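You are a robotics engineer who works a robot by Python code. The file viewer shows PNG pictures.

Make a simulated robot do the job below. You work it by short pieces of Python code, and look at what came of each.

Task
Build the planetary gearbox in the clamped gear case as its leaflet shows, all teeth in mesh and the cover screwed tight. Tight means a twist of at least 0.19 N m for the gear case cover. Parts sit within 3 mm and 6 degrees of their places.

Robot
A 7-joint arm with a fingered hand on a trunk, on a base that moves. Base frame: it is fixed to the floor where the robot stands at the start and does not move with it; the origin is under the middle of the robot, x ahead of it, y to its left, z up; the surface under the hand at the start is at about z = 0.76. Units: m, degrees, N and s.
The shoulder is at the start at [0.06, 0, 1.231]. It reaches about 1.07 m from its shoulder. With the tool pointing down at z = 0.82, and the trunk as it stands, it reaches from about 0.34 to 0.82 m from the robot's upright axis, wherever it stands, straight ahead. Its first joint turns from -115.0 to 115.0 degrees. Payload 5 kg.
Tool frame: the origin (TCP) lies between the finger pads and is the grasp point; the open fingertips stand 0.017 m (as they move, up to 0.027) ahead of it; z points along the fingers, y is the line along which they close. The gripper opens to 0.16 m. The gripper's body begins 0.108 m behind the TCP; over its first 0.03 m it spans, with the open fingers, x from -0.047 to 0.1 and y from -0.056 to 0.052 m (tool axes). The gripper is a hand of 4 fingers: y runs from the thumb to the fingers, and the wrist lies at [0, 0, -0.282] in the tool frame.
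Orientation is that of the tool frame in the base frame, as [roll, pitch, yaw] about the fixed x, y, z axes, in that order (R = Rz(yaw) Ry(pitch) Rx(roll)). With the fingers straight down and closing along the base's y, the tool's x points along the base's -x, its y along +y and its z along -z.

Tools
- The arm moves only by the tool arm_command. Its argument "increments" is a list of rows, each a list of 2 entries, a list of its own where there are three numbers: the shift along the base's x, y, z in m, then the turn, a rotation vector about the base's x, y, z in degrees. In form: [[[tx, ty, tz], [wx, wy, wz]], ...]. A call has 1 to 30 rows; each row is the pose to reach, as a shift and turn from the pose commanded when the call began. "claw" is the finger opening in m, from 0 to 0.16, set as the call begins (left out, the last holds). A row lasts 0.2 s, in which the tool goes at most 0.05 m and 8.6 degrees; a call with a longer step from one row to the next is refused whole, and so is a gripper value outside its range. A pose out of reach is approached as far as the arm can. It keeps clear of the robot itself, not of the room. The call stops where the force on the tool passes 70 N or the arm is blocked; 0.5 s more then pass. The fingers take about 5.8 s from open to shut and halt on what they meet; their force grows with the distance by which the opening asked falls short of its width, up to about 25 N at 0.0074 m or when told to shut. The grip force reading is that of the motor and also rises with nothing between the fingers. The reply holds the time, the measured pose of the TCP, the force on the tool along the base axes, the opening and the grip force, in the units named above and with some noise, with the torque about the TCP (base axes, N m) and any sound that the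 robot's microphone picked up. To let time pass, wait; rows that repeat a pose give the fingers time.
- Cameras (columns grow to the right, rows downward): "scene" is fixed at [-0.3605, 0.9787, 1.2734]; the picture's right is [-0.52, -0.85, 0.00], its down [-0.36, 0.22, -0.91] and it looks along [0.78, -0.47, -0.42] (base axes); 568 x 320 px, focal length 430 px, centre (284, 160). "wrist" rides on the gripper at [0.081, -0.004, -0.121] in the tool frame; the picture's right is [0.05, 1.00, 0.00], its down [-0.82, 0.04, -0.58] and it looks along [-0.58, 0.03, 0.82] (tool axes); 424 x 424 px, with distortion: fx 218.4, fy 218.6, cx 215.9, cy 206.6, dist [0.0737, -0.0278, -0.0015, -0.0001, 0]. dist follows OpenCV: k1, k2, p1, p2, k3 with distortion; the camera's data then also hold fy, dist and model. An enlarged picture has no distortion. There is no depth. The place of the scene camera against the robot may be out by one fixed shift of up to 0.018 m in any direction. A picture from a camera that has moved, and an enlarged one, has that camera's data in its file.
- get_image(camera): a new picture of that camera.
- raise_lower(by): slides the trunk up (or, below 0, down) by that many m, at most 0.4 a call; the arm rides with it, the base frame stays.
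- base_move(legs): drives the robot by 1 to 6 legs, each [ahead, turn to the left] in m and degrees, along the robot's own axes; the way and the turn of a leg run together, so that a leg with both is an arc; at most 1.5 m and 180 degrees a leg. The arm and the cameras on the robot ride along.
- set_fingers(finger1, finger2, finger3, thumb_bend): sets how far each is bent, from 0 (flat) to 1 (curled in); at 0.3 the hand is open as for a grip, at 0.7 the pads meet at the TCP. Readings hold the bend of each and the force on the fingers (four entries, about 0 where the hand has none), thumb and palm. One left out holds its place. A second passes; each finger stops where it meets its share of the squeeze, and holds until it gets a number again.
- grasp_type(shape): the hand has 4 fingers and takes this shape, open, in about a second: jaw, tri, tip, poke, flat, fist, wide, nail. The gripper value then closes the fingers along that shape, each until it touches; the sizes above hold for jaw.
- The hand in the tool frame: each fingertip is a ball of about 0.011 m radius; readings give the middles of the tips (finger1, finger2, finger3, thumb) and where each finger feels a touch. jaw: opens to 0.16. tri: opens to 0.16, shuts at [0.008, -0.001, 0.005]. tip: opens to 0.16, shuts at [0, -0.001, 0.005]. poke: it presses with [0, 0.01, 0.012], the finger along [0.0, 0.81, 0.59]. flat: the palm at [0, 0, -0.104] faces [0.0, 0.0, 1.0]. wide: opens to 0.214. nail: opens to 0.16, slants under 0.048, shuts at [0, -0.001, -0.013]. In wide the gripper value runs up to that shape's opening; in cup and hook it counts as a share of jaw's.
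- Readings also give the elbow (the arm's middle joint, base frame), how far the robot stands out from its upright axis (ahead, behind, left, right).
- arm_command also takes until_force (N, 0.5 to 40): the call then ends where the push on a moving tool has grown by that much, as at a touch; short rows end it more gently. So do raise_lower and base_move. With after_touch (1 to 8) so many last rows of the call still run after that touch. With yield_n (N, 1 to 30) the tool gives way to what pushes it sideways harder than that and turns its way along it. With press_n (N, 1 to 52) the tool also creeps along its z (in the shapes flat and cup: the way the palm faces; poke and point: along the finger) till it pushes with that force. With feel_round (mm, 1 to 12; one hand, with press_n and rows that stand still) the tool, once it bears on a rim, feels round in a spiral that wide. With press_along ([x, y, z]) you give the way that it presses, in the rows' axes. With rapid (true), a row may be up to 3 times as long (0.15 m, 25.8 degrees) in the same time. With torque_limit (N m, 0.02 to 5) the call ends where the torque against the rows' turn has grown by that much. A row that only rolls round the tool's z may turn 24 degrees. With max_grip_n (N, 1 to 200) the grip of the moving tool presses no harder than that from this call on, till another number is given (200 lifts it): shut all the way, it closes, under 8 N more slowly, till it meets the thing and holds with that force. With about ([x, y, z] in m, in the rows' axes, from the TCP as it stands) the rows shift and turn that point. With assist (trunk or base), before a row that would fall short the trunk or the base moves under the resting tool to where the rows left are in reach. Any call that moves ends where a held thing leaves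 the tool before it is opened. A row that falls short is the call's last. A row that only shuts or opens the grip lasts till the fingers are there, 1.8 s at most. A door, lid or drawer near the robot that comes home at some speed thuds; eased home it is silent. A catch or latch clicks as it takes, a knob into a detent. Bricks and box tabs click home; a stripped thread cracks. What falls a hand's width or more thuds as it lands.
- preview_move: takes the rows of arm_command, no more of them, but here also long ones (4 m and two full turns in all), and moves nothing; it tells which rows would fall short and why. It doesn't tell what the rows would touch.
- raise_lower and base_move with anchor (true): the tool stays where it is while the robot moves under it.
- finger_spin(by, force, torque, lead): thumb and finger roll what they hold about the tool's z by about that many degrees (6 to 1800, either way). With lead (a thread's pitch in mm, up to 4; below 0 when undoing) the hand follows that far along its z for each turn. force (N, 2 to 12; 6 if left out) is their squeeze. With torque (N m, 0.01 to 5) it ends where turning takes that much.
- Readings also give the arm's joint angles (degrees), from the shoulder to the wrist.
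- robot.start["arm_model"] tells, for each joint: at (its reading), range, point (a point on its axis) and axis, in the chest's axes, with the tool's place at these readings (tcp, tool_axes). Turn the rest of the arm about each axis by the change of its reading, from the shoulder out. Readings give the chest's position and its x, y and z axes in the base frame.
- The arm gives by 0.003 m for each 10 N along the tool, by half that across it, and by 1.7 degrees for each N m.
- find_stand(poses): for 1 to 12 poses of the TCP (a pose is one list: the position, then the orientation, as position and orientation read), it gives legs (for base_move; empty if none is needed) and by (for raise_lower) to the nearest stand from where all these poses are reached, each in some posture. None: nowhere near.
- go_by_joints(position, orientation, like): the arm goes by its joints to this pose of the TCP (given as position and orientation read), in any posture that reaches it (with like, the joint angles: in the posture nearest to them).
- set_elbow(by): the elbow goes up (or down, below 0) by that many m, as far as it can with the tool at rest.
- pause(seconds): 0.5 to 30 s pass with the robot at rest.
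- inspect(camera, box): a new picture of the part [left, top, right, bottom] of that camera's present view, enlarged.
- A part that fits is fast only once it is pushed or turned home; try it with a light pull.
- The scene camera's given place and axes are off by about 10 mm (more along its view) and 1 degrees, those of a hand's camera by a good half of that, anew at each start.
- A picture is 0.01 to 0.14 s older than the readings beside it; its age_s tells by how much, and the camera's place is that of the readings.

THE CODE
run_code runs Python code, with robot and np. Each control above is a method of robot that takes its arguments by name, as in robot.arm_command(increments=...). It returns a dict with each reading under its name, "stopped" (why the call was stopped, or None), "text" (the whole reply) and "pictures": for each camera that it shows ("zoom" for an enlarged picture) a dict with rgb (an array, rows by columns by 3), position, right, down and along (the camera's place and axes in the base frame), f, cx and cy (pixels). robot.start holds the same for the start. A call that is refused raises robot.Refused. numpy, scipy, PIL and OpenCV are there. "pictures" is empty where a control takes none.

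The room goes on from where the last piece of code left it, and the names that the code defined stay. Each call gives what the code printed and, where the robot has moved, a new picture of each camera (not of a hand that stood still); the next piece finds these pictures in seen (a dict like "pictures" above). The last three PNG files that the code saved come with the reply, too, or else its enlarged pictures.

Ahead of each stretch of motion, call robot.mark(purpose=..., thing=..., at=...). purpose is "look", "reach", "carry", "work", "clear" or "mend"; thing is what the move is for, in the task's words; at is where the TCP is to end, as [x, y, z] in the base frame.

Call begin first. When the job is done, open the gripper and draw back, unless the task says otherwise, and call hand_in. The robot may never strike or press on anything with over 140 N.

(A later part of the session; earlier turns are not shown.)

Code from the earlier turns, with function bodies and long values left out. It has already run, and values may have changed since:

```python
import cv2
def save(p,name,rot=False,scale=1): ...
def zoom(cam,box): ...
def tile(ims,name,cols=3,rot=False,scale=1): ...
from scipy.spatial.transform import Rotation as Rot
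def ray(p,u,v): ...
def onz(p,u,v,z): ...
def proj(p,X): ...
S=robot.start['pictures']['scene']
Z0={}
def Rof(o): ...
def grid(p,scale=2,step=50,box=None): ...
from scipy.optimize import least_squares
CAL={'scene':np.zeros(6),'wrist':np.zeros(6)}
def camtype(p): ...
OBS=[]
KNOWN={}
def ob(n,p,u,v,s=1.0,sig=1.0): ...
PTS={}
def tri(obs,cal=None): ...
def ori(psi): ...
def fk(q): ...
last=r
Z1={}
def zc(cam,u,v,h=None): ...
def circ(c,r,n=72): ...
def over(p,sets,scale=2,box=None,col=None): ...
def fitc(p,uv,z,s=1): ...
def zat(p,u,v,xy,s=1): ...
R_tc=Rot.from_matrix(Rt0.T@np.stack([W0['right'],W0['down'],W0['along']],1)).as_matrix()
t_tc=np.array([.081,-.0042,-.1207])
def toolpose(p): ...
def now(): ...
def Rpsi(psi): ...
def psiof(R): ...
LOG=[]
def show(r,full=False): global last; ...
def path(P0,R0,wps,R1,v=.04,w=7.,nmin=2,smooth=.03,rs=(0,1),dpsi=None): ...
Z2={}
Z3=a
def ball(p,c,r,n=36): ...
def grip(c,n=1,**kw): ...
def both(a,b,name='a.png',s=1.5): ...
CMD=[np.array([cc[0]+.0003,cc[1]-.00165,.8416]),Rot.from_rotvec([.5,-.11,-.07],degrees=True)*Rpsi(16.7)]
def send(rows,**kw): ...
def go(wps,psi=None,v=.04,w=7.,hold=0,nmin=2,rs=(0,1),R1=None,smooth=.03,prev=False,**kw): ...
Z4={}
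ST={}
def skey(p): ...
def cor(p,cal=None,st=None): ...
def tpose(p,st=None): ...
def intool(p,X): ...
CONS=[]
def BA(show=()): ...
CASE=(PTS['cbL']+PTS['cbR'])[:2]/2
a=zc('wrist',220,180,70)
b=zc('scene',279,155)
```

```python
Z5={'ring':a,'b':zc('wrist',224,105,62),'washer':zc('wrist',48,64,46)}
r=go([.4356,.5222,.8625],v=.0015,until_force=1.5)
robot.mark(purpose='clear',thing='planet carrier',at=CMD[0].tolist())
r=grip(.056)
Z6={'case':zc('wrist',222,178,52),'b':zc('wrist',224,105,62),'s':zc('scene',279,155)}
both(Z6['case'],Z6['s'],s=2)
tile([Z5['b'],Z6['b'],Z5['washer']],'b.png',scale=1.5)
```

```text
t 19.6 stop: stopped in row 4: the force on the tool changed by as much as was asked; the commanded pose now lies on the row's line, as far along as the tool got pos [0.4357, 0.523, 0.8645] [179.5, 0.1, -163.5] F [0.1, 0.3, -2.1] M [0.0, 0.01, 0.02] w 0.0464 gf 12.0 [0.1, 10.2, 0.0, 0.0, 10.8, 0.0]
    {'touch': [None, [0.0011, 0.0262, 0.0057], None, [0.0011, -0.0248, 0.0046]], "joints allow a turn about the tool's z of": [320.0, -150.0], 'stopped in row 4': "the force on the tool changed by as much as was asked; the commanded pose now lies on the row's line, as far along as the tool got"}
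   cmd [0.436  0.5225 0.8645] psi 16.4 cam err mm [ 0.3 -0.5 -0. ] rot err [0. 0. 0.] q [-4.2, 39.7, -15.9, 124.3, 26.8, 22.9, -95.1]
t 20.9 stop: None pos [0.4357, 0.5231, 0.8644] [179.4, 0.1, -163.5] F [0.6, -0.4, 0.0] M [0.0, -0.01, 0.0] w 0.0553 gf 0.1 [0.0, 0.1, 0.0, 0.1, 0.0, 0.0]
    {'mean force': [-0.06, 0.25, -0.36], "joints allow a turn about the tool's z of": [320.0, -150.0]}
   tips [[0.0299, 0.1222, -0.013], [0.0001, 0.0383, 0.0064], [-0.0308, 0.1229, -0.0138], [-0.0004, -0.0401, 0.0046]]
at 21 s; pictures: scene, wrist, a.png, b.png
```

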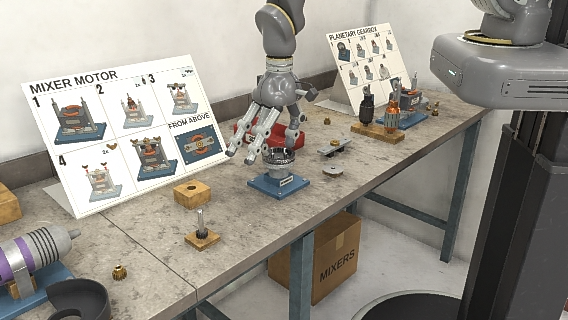

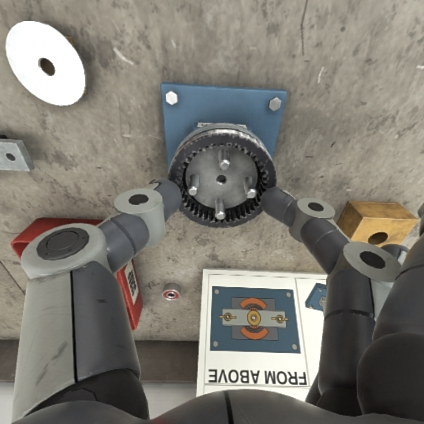

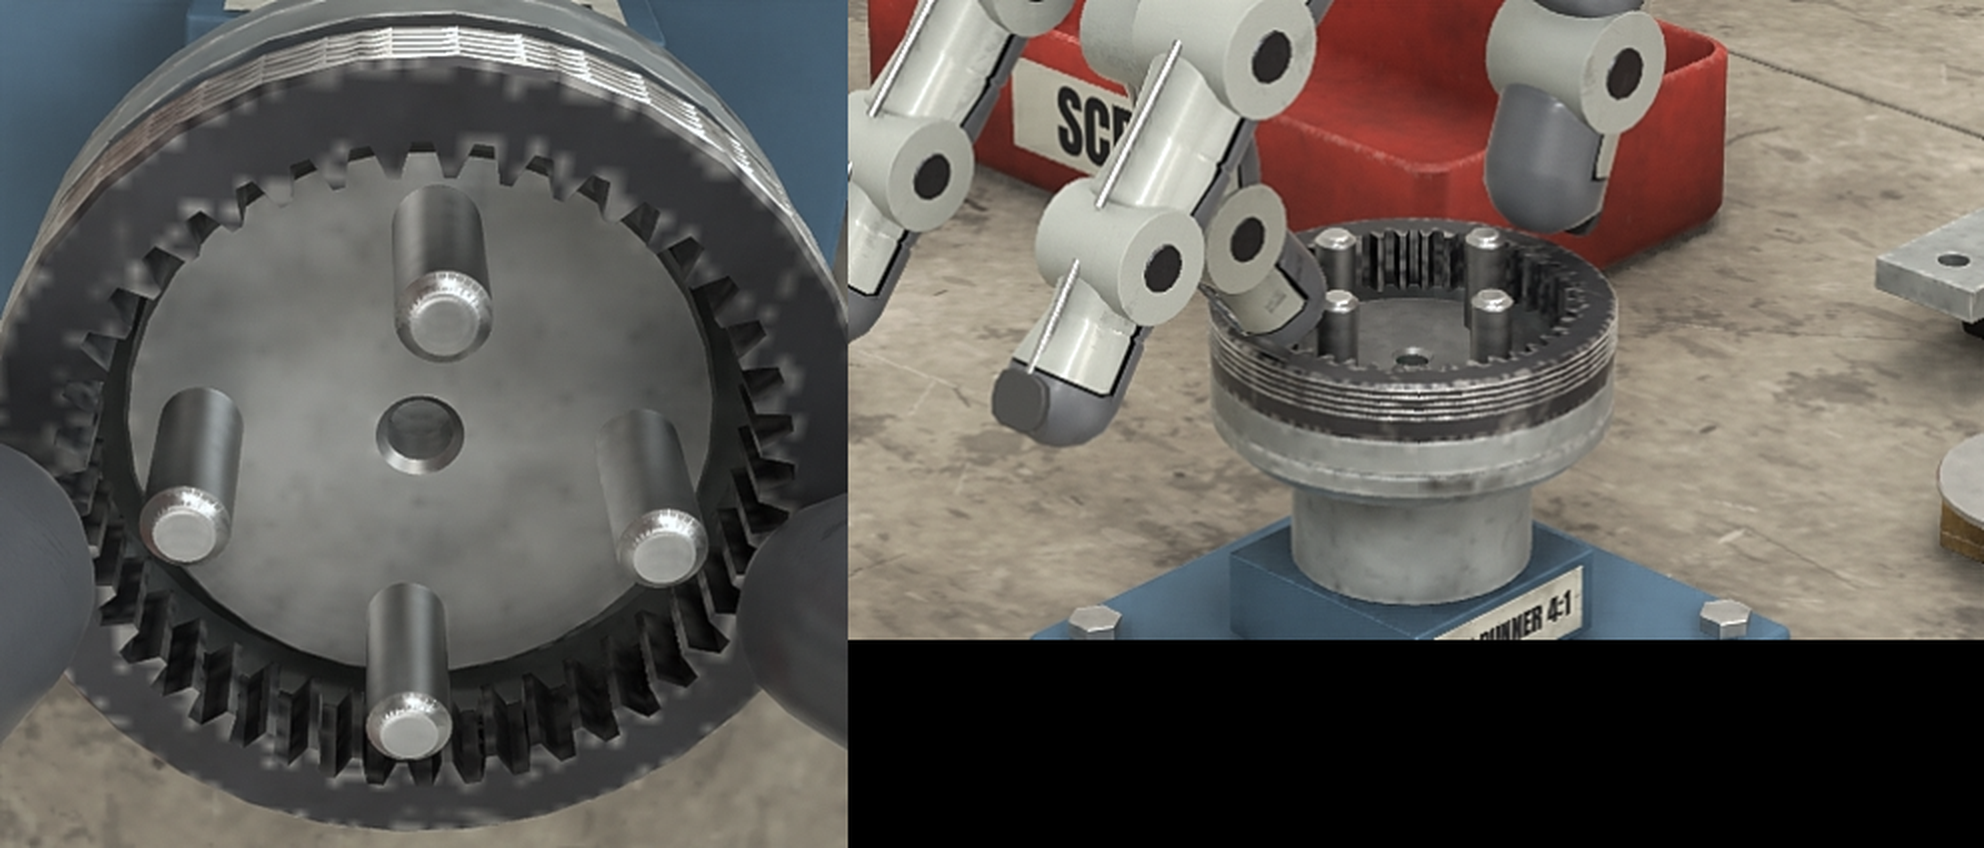

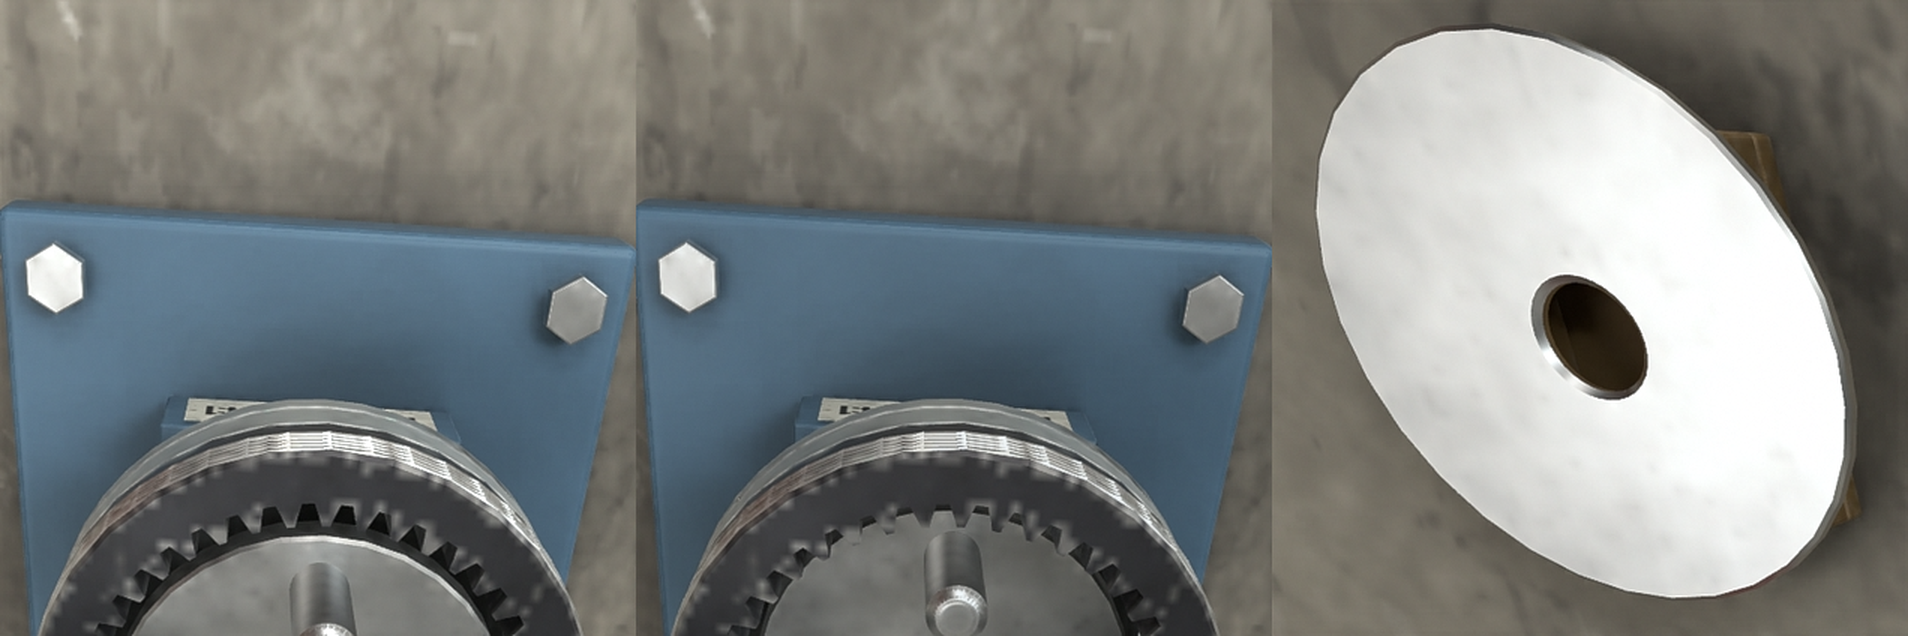

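```python
CMD=[np.array([.4356,.5222,.8642]),Rot.from_rotvec([.5,-.11,-.07],degrees=True)*Rpsi(16.7)]
def send(rows,**kw):
    r=robot.arm_command(increments=rows,**kw); show(r)
    P,R=now(); Pm=(P+np.array(r['position']))/2
    if r['stopped']:
        A=np.array([[[0,0,0],[0,0,0]]]+rows,float); t=np.linspace(0,len(A)-1,2000)
        import re
        m=re.search(r'row (\d+)',r['stopped'])
        if m: k=int(m.group(1)); t=np.linspace(max(0,k-3),min(k,len(A)-1),600)
        T=np.stack([np.interp(t,np.arange(len(A)),A[:,0,k]) for k in range(3)],1);Wv=np.stack([np.interp(t,np.arange(len(A)),A[:,1,k]) for k in range(3)],1)
        e=np.linalg.norm(T-(Pm-CMD[0]),axis=1)**2/.0005**2+(np.degrees((Rot.from_rotvec(Wv,degrees=True)*CMD[1]*R.inv()).magnitude())/.2)**2
        i=e.argmin(); CMD[0]=CMD[0]+T[i]; CMD[1]=Rot.from_rotvec(Wv[i],degrees=True)*CMD[1]
    else:
        CMD[0]=CMD[0]+np.array(rows[-1][0]); CMD[1]=Rot.from_rotvec(rows[-1][1],degrees=True)*CMD[1]
    if 'press_n' in kw: CMD[0][2]=Pm[2]-.0003*r['ft_force'][2]
    if 'yield_n' in kw or 'feel_round' in kw: CMD[0][:2]=Pm[:2]
    print('   cmd',CMD[0],'psi %.1f'%psiof(CMD[1]),'meas err mm',np.round((Pm-CMD[0])*1e3,1),'rot err',np.round((R*CMD[1].inv()).as_rotvec(degrees=True),2),'q',r['joint angles'])
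    return r
def show(r,full=False):
    global last
    last=r; LOG.append({k:v for k,v in r.items() if k!='pictures'})
    if full: print(r['text']); return
    print('t',r.get('t'),'stop:',r['stopped'],'pos',r['position'],r['orientation'],'F',r['ft_force'],'M',r['moment'],'w',r['grip_width'],'gf',r['finger_force'],r['finger forces'])
    ex={k:v for k,v in r.items() if k not in robot.start and not k.startswith('stopped in') }
    if ex: print('   ',ex)
    for l in r['text'].split('\n'):
        if l.split(':')[0] not in r: print('   >>',l)
ob('cbR',Z5['b'],54,278,1.5);ob('cbN',Z5['b'],577,310,1.5);ob('washer',Z5['washer'],1589-1272,338,1.5)
ob('cbR',Z6['b'],687-636,277,1.5);ob('cbN',Z6['b'],1213-636,309,1.5)
for n,(w_,s_) in dict(qNR=((444,322),(1491,296)),qFR=((182,535),(1484,234)),qFL=((409,736),(1335,235)),qNL=((665,558),(1336,297)),qC=((420,435),(1412,357))).items():
    ob(n,Z6['case'],*w_,2); ob(n,Z6['s'],s_[0]-848,s_[1],2)
CONS.append(lambda D,st:[(np.linalg.norm(D['qFL']-D['qNR'])-.042)/.0001,(np.linalg.norm(D['qFR']-D['qNL'])-.042)/.0001])
BA(('qNR','qFR','qFL','qNL','qC','washer','cbL','cbR'))
print((PTS['cbL']+PTS['cbR'])/2,tpose(Z6['case'])[0])
gaps=[(422,143),(481,145),(541,158),(599,178),(649,208),(693,245),(728,285),(757,331),(779,378),(791,426),(793,476),(361,148),(302,163),(246,187),(195,218),(150,256),(114,297),(86,344),(378,784),(424,786),(470,781),(518,772),(565,758),(609,739),(329,775),(284,761),(240,742),(198,718),(160,689)]
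for z in (.846,.847):
    c,rr,e=fitc(Z6['case'],gaps,z,2); print(c,rr,e)
    an=np.array([np.arctan2(*(onz(cor(Z6['case']),u/2,v/2,z)-c)[1::-1]) for u,v in gaps])
    m=np.exp(42j*an).mean(); print(abs(m),np.degrees(np.angle(m))/42)
RINGPH=np.degrees(np.angle(m))/42
qc=np.mean([PTS[k] for k in ('qNR','qFR','qFL','qNL')],0);print(qc,[np.degrees(np.arctan2(*(PTS[k]-qc)[1::-1])) for k in ('qNR','qFR','qFL','qNL')])
Z0['p1']=zc('scene',120,272); save(Z0['p1'],'a.png',scale=3)
```

```text
scene [-0.0073  0.0043 -0.0084 -0.0168 -0.0034 -0.014 ] [0.0023 0.003  0.0019 0.0029 0.0021 0.0016]
wrist [-0.0032 -0.0009 -0.0018 -0.0013 -0.0046 -0.0066] [0.0006 0.0006 0.0007 0.003  0.0023 0.0021] cost 15.5 n 88
cbL [0.466  0.5789 0.7762] [0.0007 0.0006 0.0007] maxres 0.6
cbR [0.4049 0.4671 0.7762] [0.0007 0.0006 0.0007] maxres 0.2
qC [0.4354 0.5231 0.8338] [0.0007 0.0006 0.0008] maxres 0.0
qFL [0.4556 0.529  0.8537] [0.0007 0.0006 0.0007] maxres 0.3
qFR [0.4417 0.503  0.8536] [0.0007 0.0005 0.0008] maxres 0.5
qNL [0.4298 0.5433 0.8537] [0.0007 0.0006 0.0007] maxres 0.4
qNR [0.4154 0.5171 0.8537] [0.0006 0.0006 0.0008] maxres 0.3
washer [0.4177 0.3715 0.7771] [0.0008 0.0008 0.0009] maxres 0.2
[0.4354 0.523  0.7762] [0.4365 0.5226 0.8645]
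[0.4357 0.5232 0.846 ] 0.03306012729984917 0.0001416758681722753
0.9572261956004391 3.58273452233997
[0.4351 0.523  0.847 ] 0.03282402553759843 0.00014066407769003128
0.9572261956004449 3.582734522339975
[0.4356 0.5231 0.8537] [np.float64(-163.5593799916768), np.float64(-73.26779959216874), np.float64(16.518845166872435), np.float64(106.16038769300306)]
at 21 s; pictures: a.png
```

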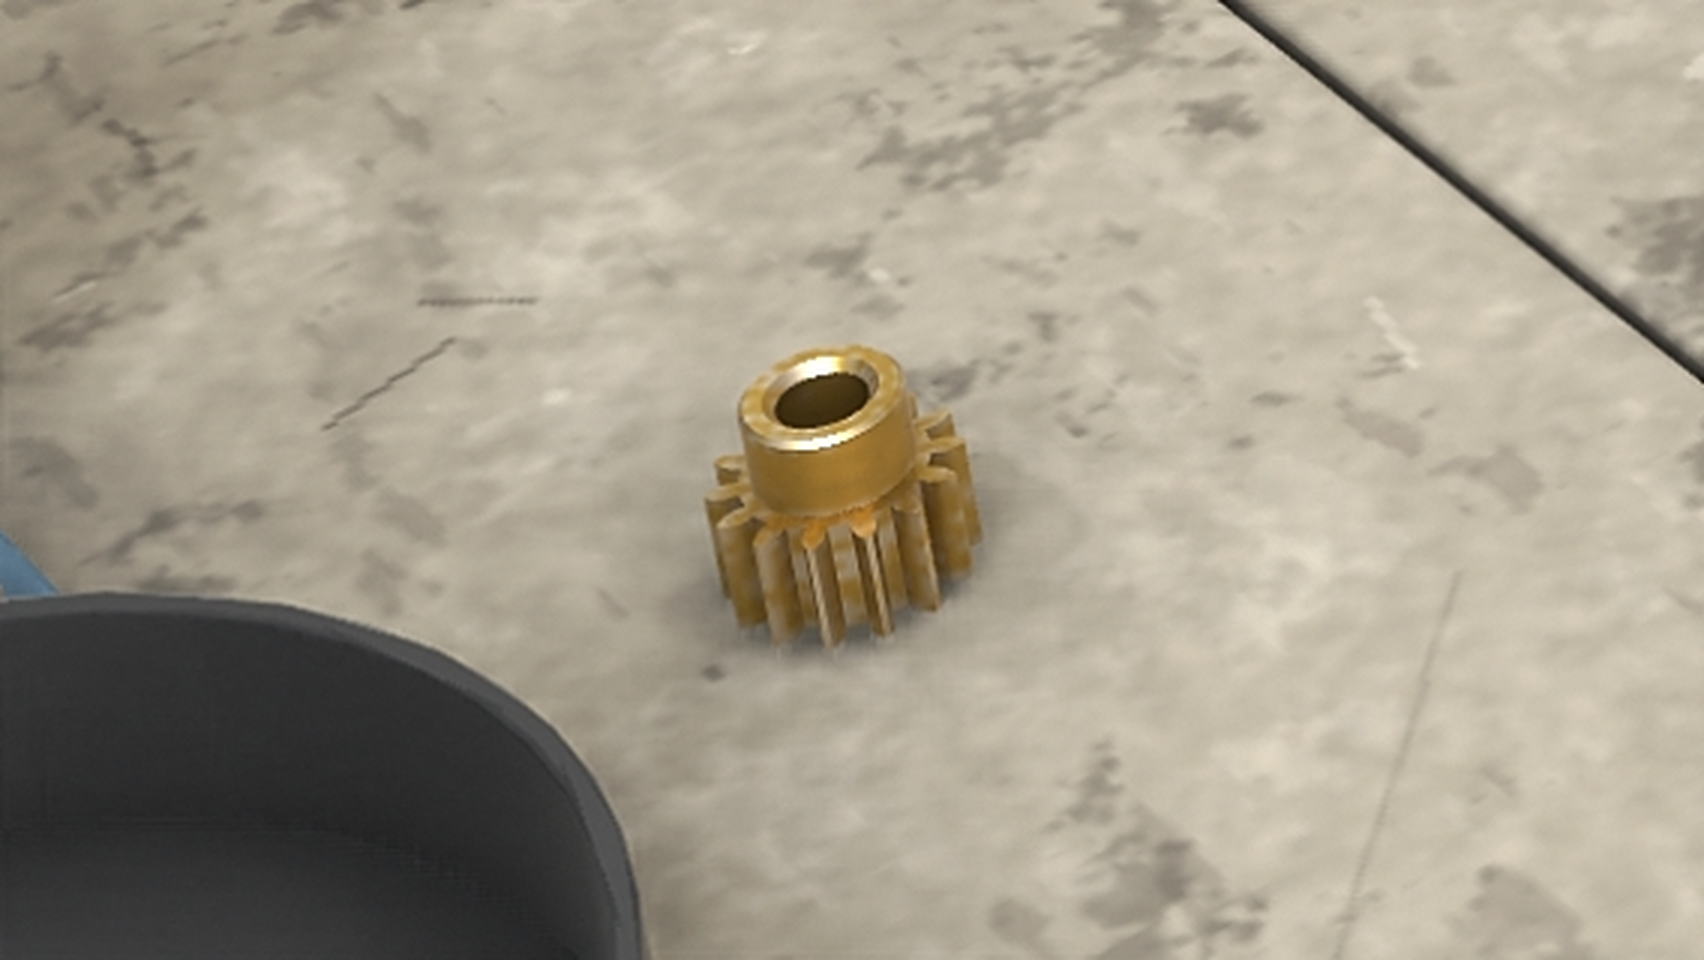

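```python
p=Z0['p1']
P1=onz(cor(p),822/3,393/3,.781); print('p1',P1)
o=cor(p)['position']; d=(o-P1)[:2]; d/=np.linalg.norm(d)
near=P1[:2]+.012*d
print(zat(p,864,535,near,3),zat(p,883,637,near,3), np.linalg.norm(zat(p,742,440,P1,3)-zat(p,908,400,P1,3)))
P2=onz(cor(Z4['s']),840/2,20/2,.781);P3=onz(cor(Z4['s']),1097/2,58/2,.781);print(P2,P3,PTS['p4'])
print(fitc(Z0['p4'],[(1224-848,428),(1270-848,386),(1312-848,432),(1268-848,474)],.7805,2))
for z in (.772,.773,.774):print(fitc(Z0['p4'],[(1205-848,412),(1209-848,383),(1227-848,360),(1255-848,346),(1286-848,347),(1316-848,360),(1338-848,383),(1347-848,412),(1341-848,440),(1322-848,463)],z,2))
```

```text
p1 [0.2865 0.9294 0.781 ]
[0.2745 0.9293 0.7727] [0.2745 0.9293 0.7603] 0.015000403937108438
[0.7885 0.2189 0.781 ] [0.7216 0.1689 0.781 ] [ 0.6049 -0.2186  0.7809]
(array([ 0.6047, -0.2187,  0.7805]), np.float64(0.00748299925546702), np.float64(0.0002753362094413315))
(array([ 0.6051, -0.2185,  0.772 ]), np.float64(0.01172761355932592), np.float64(0.00010155752811478047))
(array([ 0.6046, -0.2183,  0.773 ]), np.float64(0.011699490281776602), np.float64(0.00010131398917687952))
(array([ 0.6042, -0.2182,  0.774 ]), np.float64(0.0116713670042273), np.float64(0.00010107045023895713))
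at 21 s; pictures: none, as the robot has not moved
```

```python
def onx(p,u,v,x,pose,s=1):
    P,R=pose; o,d=ray(cor(p),u/s,v/s); o=(o-P)@R; d=d@R; return o+d*(x-o[0])/d[0]
w=robot.get_image(camera='wrist')['pictures']['wrist']; pose=tpose(w)
for n,f,t in ((.07,(326,208),(127,199)),(.06,(319,207),(135,199)),(.055,(316,207),(138,199)),(.046,(310,205),(147,199))):
    print(n,onx(w,*f,.0115,pose)*1e3,onx(w,*t,.0135,pose)*1e3)
s=zc('scene',262,152)
tile([grid(s,4,box=(130,60,410,280)),grid(Z6['s'],4,box=(230,0,510,220))],'a.png',cols=2)
print(tpose(w))
```

```text
0.07 [ 11.5     59.4768 -17.1894] [ 13.5    -52.9541 -20.9925]
0.06 [ 11.5     55.744  -16.5036] [ 13.5    -48.8145 -20.5922]
0.055 [ 11.5     53.9682 -16.6509] [ 13.5    -47.2492 -20.4412]
0.046 [ 11.5     51.1382 -14.862 ] [ 13.5    -42.511  -19.9858]
(array([0.4365, 0.5226, 0.8645]), array([[-0.9592, -0.2832, -0.0019],
       [-0.2831,  0.959 ,  0.009 ],
       [-0.0007,  0.0092, -0.9999]]))
at 21 s; pictures: none, as the robot has not moved
```

View /workdir/runs/start0/a.png

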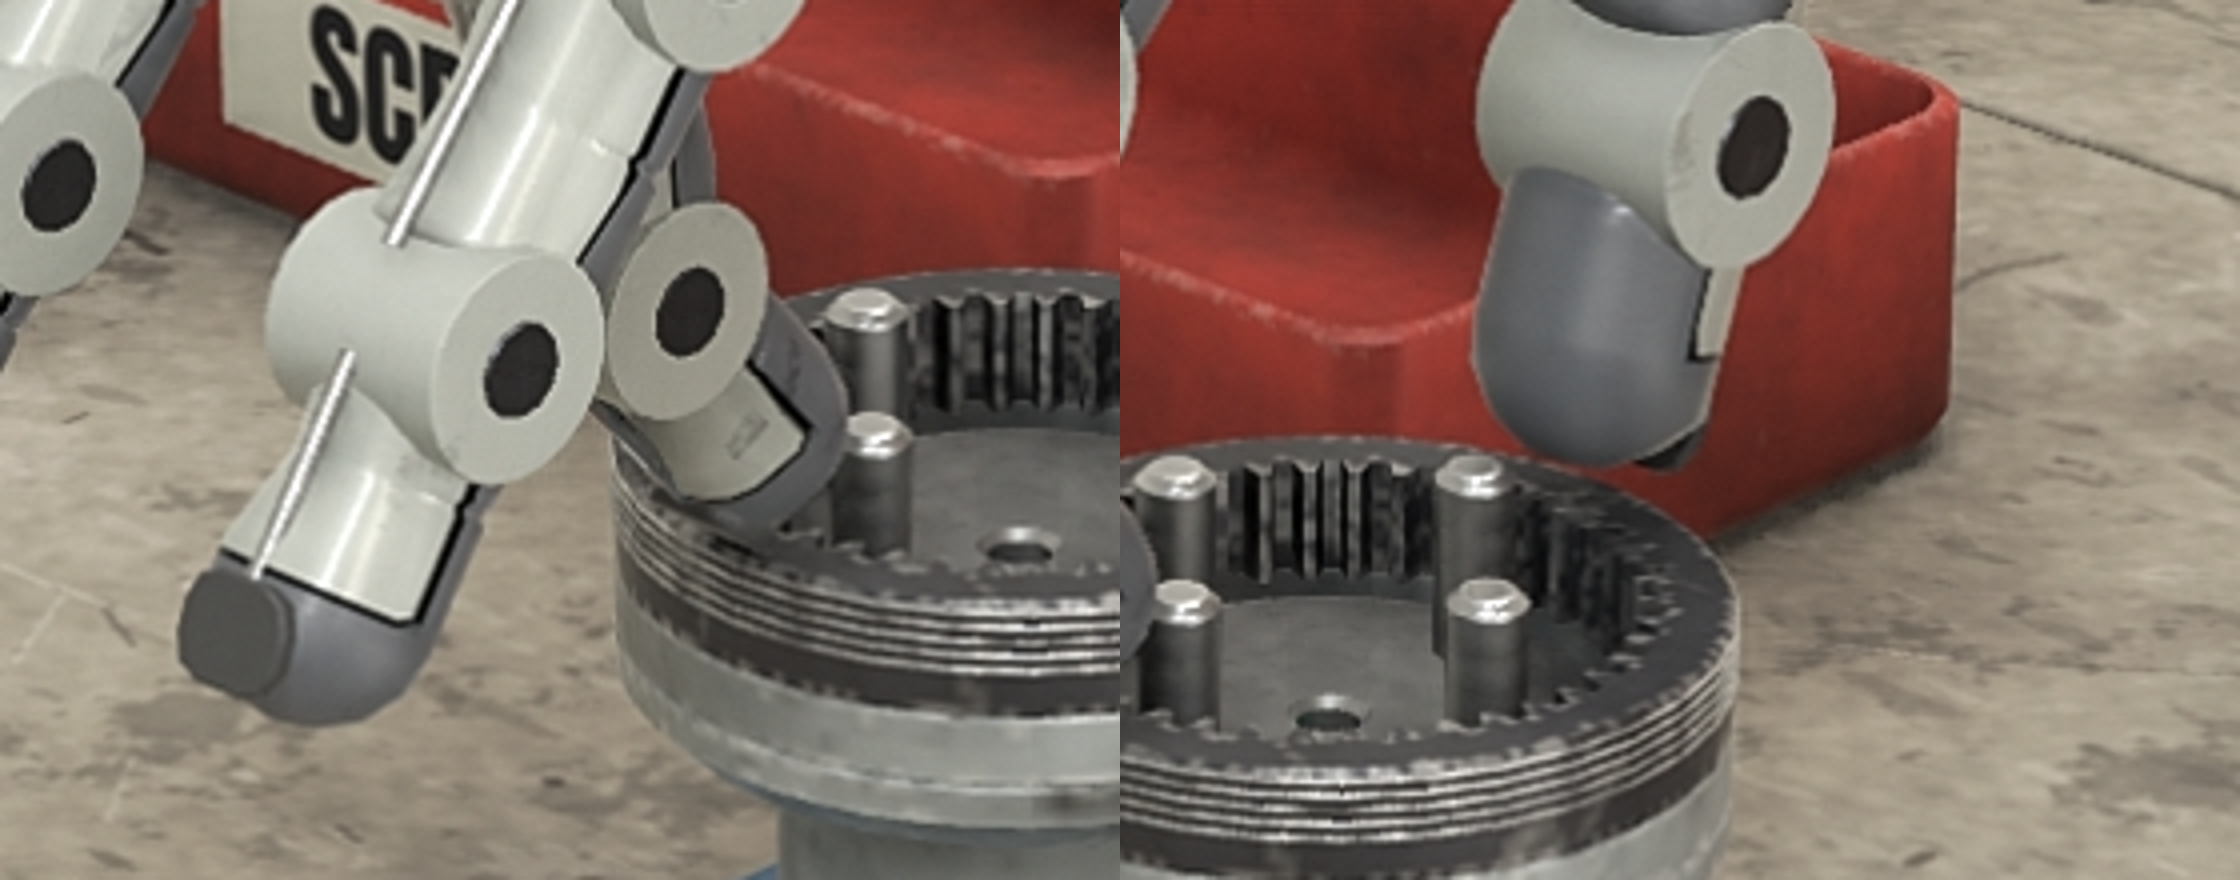

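```python
Sc=cor(S)
for n,(u,v,z) in dict(box1=(234,125,.795),box2=(256,117,.795),box3=(304,132,.795),box4=(281,142,.795),boxbot=(304,146,.76),blk1=(351,131,.76),blk2=(396,144,.76),blk3=(404,137,.76),leafP=(355,117,.76),leafPb=(314,104,.76),bar1=(317,153,.785),bar2=(352,139,.785),guard1=(109,297,.785),guard2=(85,279,.785),guardb=(111,313,.76),gplate=(74,277,.77),gplate2=(57,260,.77),spindle=(80,232,.82),spindle2=(80,232,.84)).items(): print(n,onz(Sc,u,v,z))
go([[.4356,.5222,.90],[P3[0],P3[1],.88],[P3[0],P3[1],.82]],-10,prev=True)
```

```text
box1 [0.7798 0.4824 0.795 ]
box2 [0.811  0.3899 0.795 ]
box3 [0.626  0.3251 0.795 ]
box4 [0.5944 0.423  0.795 ]
boxbot [0.6054 0.3372 0.76  ]
blk1 [0.6319 0.139  0.76  ]
blk2 [0.4823 0.0868 0.76  ]
blk3 [0.5108 0.0254 0.76  ]
leafP [0.7295 0.0429 0.76  ]
leafPb [0.9188 0.0873 0.76  ]
bar1 [0.5012 0.364  0.785 ]
bar2 [0.5319 0.218  0.785 ]
guard1 [0.2152 0.9576 0.785 ]
guard2 [0.278  0.9836 0.785 ]
guardb [0.2069 0.96   0.76  ]
gplate [0.3124 0.9988 0.77  ]
gplate2 [0.3764 1.0191 0.77  ]
spindle [0.3679 0.9729 0.82  ]
spindle2 [0.3355 0.9736 0.84  ]
16 every row is in reach
fingertips at the last pose, as now bent (base frame): [[0.714, 0.295, 0.834], [0.729, 0.207, 0.814], [0.773, 0.285, 0.834], [0.715, 0.13, 0.816]]
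at 21 s; pictures: scene, wrist
```

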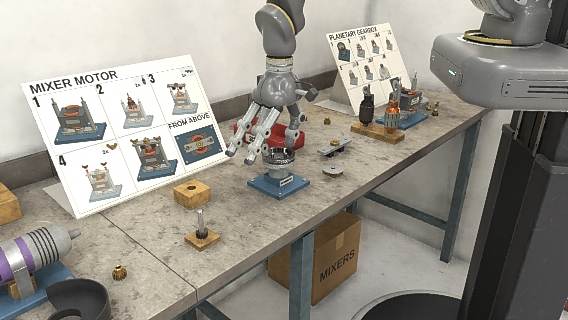

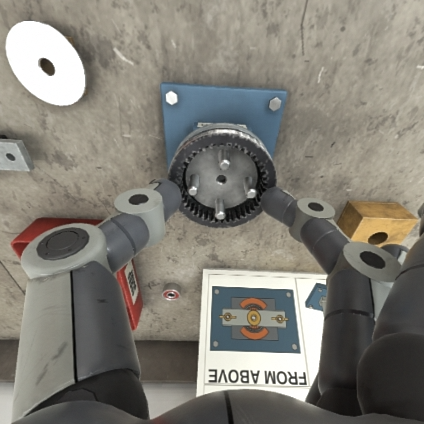

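```python
robot.mark(purpose='reach',thing='planet gear',at=[P3[0],P3[1],0.786])
r=go([[.4356,.5222,.90],[P3[0],P3[1],.87],[P3[0],P3[1],.812]],-5,claw=.034,smooth=.05)
import itertools
NIMG=itertools.count()
def nm(): return 'i%d.png'%next(NIMG)
def zat3(cam,X,h=None):
    p=robot.get_image(camera=cam)['pictures'][cam]; u,v=proj(cor(p),X)[0]; return zc(cam,u,v,h)
A={'w':zat3('wrist',P3),'s':zat3('scene',P3+[0,0,.02]),'w2':zat3('wrist',P2)}
tile([A['w'],A['w2']],nm(),cols=2,scale=2); save(A['s'],nm(),scale=2)
```

```text
t 24.6 stop: None pos [0.7222, 0.1698, 0.8109] [179.9, -0.1, 175.1] F [-0.4, 0.3, -0.2] M [0.0, -0.05, -0.02] w 0.0344 gf 0.1 [0.0, 0.0, 0.0, 0.1, 0.1, 0.0]
    {"joints allow a turn about the tool's z of": [340.0, -100.0]}
   cmd [0.7216 0.1689 0.812 ] psi -5.0 meas err mm [ 1.4  0.4 -0.8] rot err [ 0.07  0.08 -0.13] q [45.3, 59.4, -21.1, 91.9, 22.2, 40.8, -123.3]
at 25 s; pictures: scene, wrist, i0.png, i1.png
```

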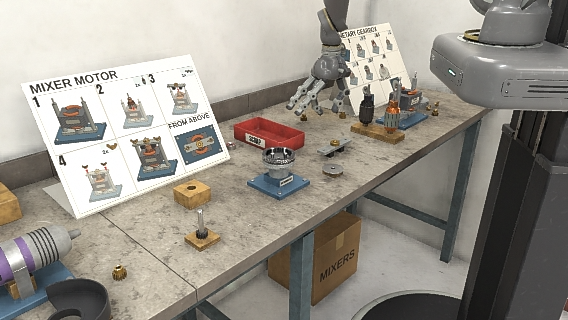

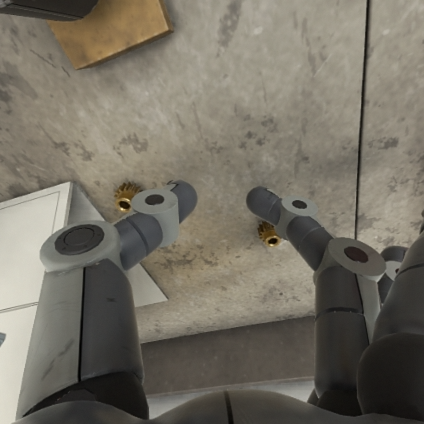

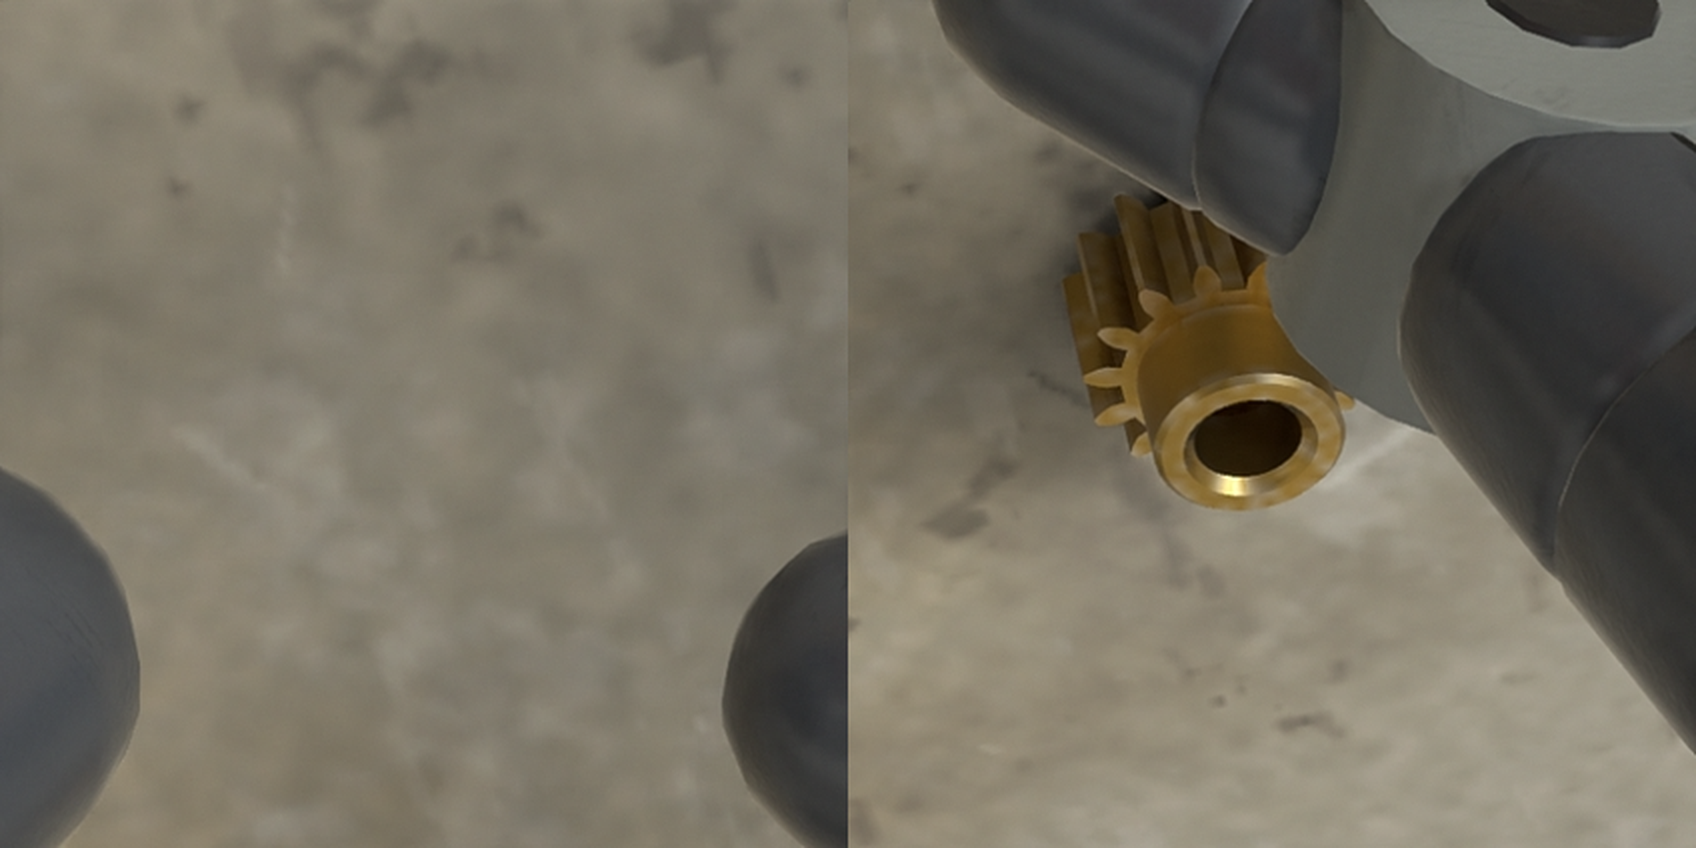

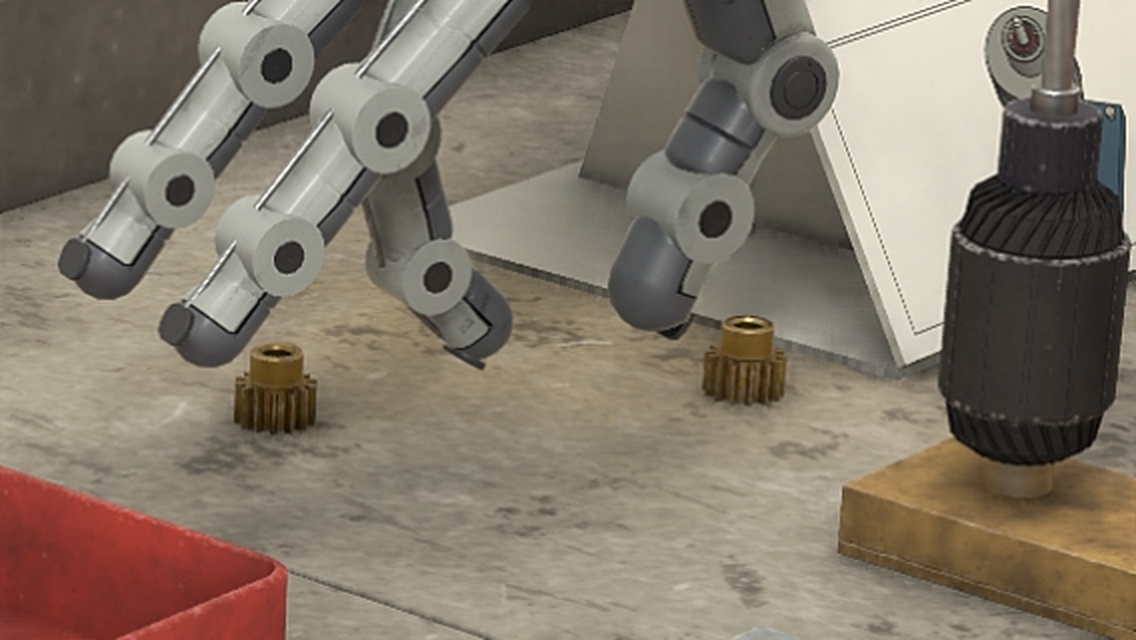

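```python
A['w3']=zc('wrist',125,196); A['leaf']=zc('wrist',80,190,60); A['rot']=zc('wrist',90,45,90)
tile([A['w3'],A['leaf'],A['rot']],nm(),cols=3,scale=1.5)
d=np.abs(seen['scene']['rgb'].astype(int)-S['rgb'].astype(int)).clip(0,80)*3
save(d.astype(np.uint8),nm(),scale=1.5)
print(r['text'])
```

```text
t: 24.6
position: [0.7222, 0.1698, 0.8109]
orientation: [179.9, -0.1, 175.1]
ft_force: [-0.4, 0.3, -0.2]
moment: [0.0, -0.05, -0.02]
grip_width: 0.0344
finger_force: 0.1
shape: tip
bend: [0.01, 0.62, 0.02, 0.61]
finger forces: [0.0, 0.0, 0.0, 0.1, 0.1, 0.0]
fingertips: [[0.0303, 0.1248, -0.0152], [0.0002, 0.027, 0.006], [-0.0307, 0.124, -0.0151], [-0.0003, -0.0291, 0.004]]
joint angles: [45.3, 59.4, -21.1, 91.9, 22.2, 40.8, -123.3]
elbow: [0.4891, 0.2648, 1.3975]
joints allow a turn about the tool's z of: [340.0, -100.0]
trunk travel left (down, up): [-0.84, 0.15]
robot x, y, heading: [0.1092, 0.1619, 56.8]
stands out: [0.487, 0.302, 0.345, 0.567]
chest position: [0.1087, 0.1629, 1.2315]
chest axes: [[0.5532, 0.8331, 0.0001], [-0.8331, 0.5532, 0.0001], [0.0001, -0.0001, 1.0]]
at 25 s; pictures: i2.png, i3.png
```

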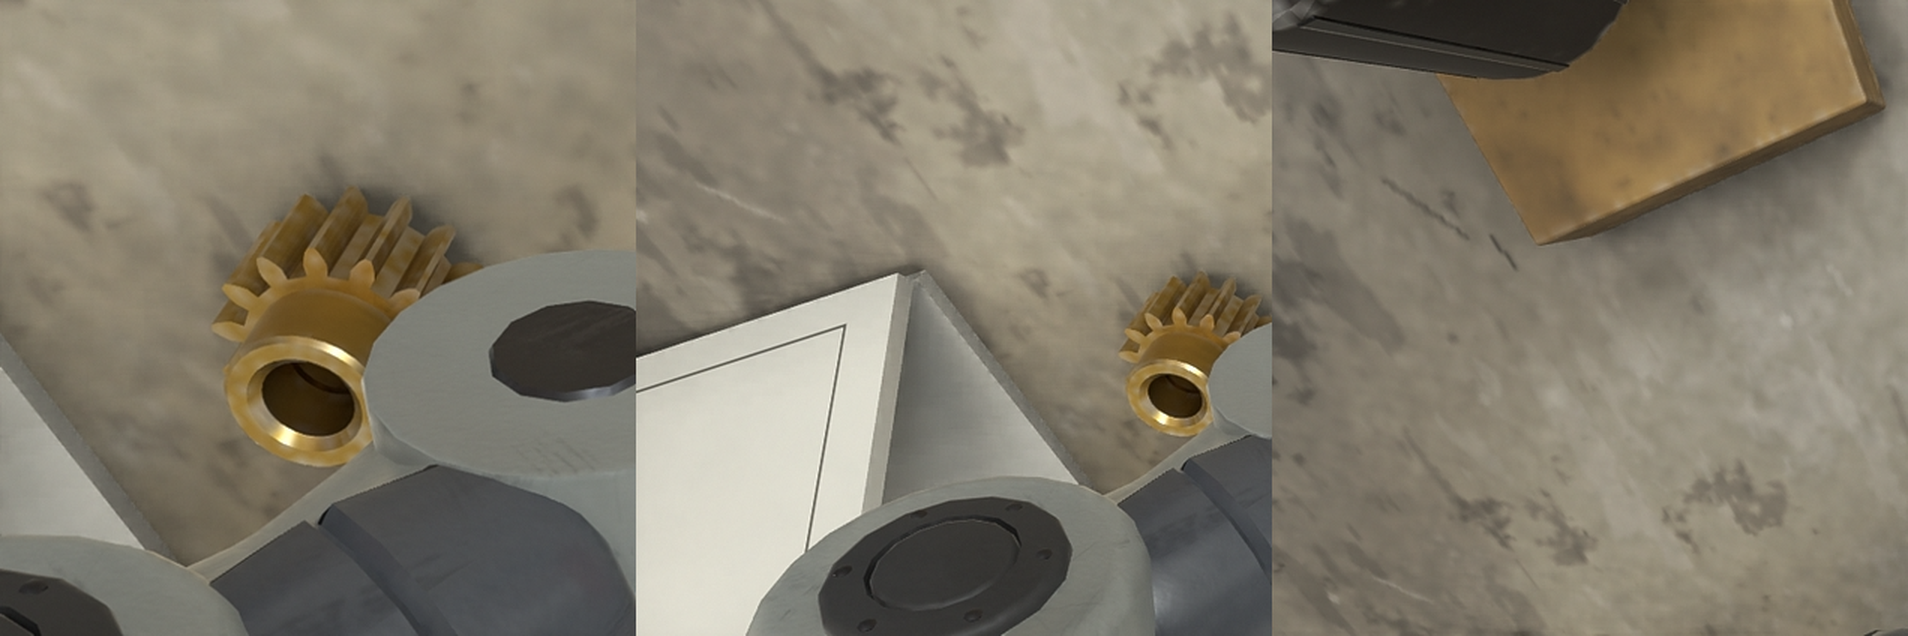

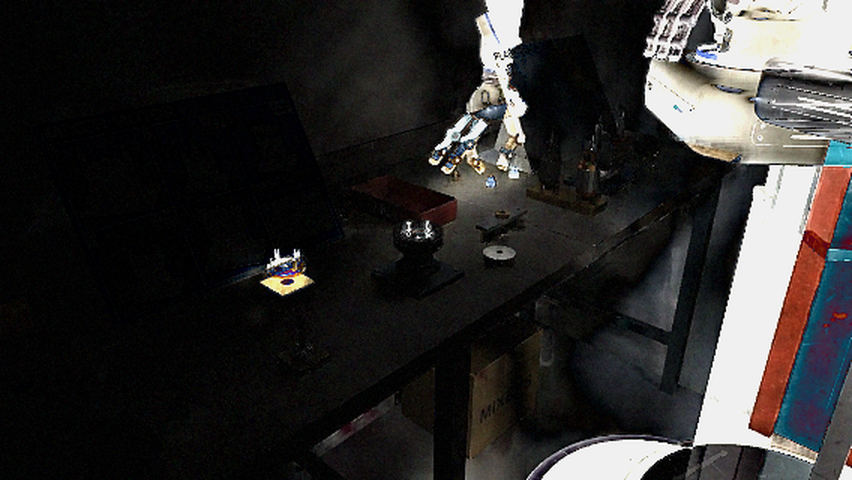

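```python
ob('p2',A['w2'],1250-848,446,2); ob('p2',A['s'],277,351,2)
ob('p3b',A['w3'],303,404,1.5); ob('p3b',A['s'],748,322,2)
ob('lp',A['leaf'],899-636,273,1.5); ob('lp',A['s'],903,366,2)
def tipcon(n,t,p,sig=(.0003,.0005,.0004)):
    def f(D,st):
        P,R=tpose(p,st); return ((D[n]-P)@R-t)/np.array(sig)
    CONS.append(f)
ob('rot1',Z0['w_rotor'],1188-848,266)
BA(('p2','p3b','lp','p4'))
print(tpose(A['w'])[0],CMD[0])
def phase(p,uv,c,z,s,n=14):
    Q=np.array([onz(cor(p),u/s,v/s,z) for u,v in uv])[:,:2]-np.array(c)[:2]
    m=np.exp(1j*n*np.arctan2(Q[:,1],Q[:,0])).mean()
    print('  r',np.round(np.linalg.norm(Q,axis=1)*1e3,1),'coh %.2f'%abs(m),'phase %.2f'%(np.degrees(np.angle(m))/n))
    return np.degrees(np.angle(m))/n
ph2=phase(A['w2'],[(1203-848,265),(1142-848,291),(1098-848,333),(1084-848,380),(1095-848,422),(1132-848,455)],PTS['p2'],PTS['p2'][2]-.008,2)
ph3=phase(A['w3'],[(213,328),(224,287),(261,259),(313,249),(368,261)],PTS['p3b'],PTS['p3b'][2]-.008,1.5)
print('blk',onz(cor(A['rot']),(1540-1272)/1.5,243/1.5,.78),onz(cor(A['rot']),(1868-1272)/1.5,97/1.5,.78))
rb=onz(cor(A['s']),1021/2,487/2,.78);print('dark rotor',rb, zat(Z0['s_leaf'],480,1235-640,rb,2))
# leaflet top corner: on the plane t = const through its foot
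tv=np.array([-.299,.954,0]);o,d=ray(cor(Z0['s_leaf']),137/2,(832-640)/2);print('leaf top',o+d*((PTS['lp']-o)@tv)/(d@tv))
print('stand',onz(cor(A['s']),581/2,177/2,.762),onz(cor(A['s']),810/2,240/2,.762))
```

```text
scene [-0.0067  0.006  -0.0082 -0.0151 -0.0041 -0.0133] [0.0019 0.0021 0.0018 0.002  0.0017 0.0013]
wrist [-0.0032 -0.0011 -0.0017 -0.0027 -0.0046 -0.0073] [0.0006 0.0005 0.0007 0.0024 0.0023 0.0019] cost 15.9 n 93
lp [0.7301 0.0401 0.7644] [0.0012 0.0013 0.0013] maxres 0.3
p2 [0.7914 0.2174 0.7805] [0.001  0.0008 0.001 ] maxres 0.2
p3b [0.7449 0.0869 0.7812] [0.0012 0.0011 0.0013] maxres 0.3
p4 [ 0.6054 -0.2185  0.7812] [0.0012 0.0011 0.001 ] maxres 0.7
[0.7236 0.1689 0.8114] [0.7216 0.1689 0.812 ]
  r [12.5 12.3 12.2 11.8 11.6 11.2] coh 0.94 phase -12.06
  r [11.  11.4 11.6 12.  12.2] coh 0.98 phase -6.26
blk [0.6495 0.0866 0.78  ] [0.6325 0.1432 0.78  ]
dark rotor [0.6066 0.1029 0.78  ] [0.6076 0.104  0.9183]
leaf top [0.867  0.083  1.0274]
stand [0.9274 0.0111 0.762 ] [ 0.8406 -0.0134  0.762 ]
at 25 s; pictures: none, as the robot has not moved
```

```python
ph2=phase(A['w2'],[(1203-848,265),(1142-848,291),(1098-848,333),(1084-848,380),(1095-848,422),(1132-848,455)],PTS['p2'],PTS['p2'][2]-.0073,2)
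ph3=phase(A['w3'],[(213,328),(224,287),(261,259),(313,249),(368,261)],PTS['p3b'],PTS['p3b'][2]-.0073,1.5)
P2=PTS['p2']
robot.mark(purpose='reach',thing='planet gear',at=[P2[0],P2[1],0.787])
r=go([[P2[0]-.001,P2[1],.812],[P2[0]-.001,P2[1],.7875]],ph2,v=.02,smooth=.015,hold=1)
def look(h=38,sc=True,dz=.012,s=2):
    P,R=now()
    w=zc('wrist',221,194,h); sn=zat3('scene',P-[0,0,dz])
    both(w,sn['rgb'][:,134:434],nm(),s=s); return w,sn
w,sn=look()
```

```text
r [13.1 12.9 12.6 12.  11.5 10.8] coh 0.80 phase 11.38
  r [10.8 11.4 11.9 12.4 12.7] coh 0.94 phase -8.27
t 26.8 stop: None pos [0.7907, 0.218, 0.7875] [179.8, -0.3, -168.6] F [-0.3, -0.1, -0.1] M [0.0, 0.0, 0.0] w 0.0344 gf 0.0 [0.0, 0.0, 0.1, 0.1, 0.0, 0.0]
    {"joints allow a turn about the tool's z of": [340.0, -80.0]}
   cmd [0.7904 0.2174 0.7875] psi 11.4 meas err mm [0.6 0.9 0.8] rot err [ 0.05  0.29 -0.12] q [44.7, 68.3, -18.1, 74.0, 13.0, 48.9, -129.2]
at 27 s; pictures: scene, wrist, i4.png
```

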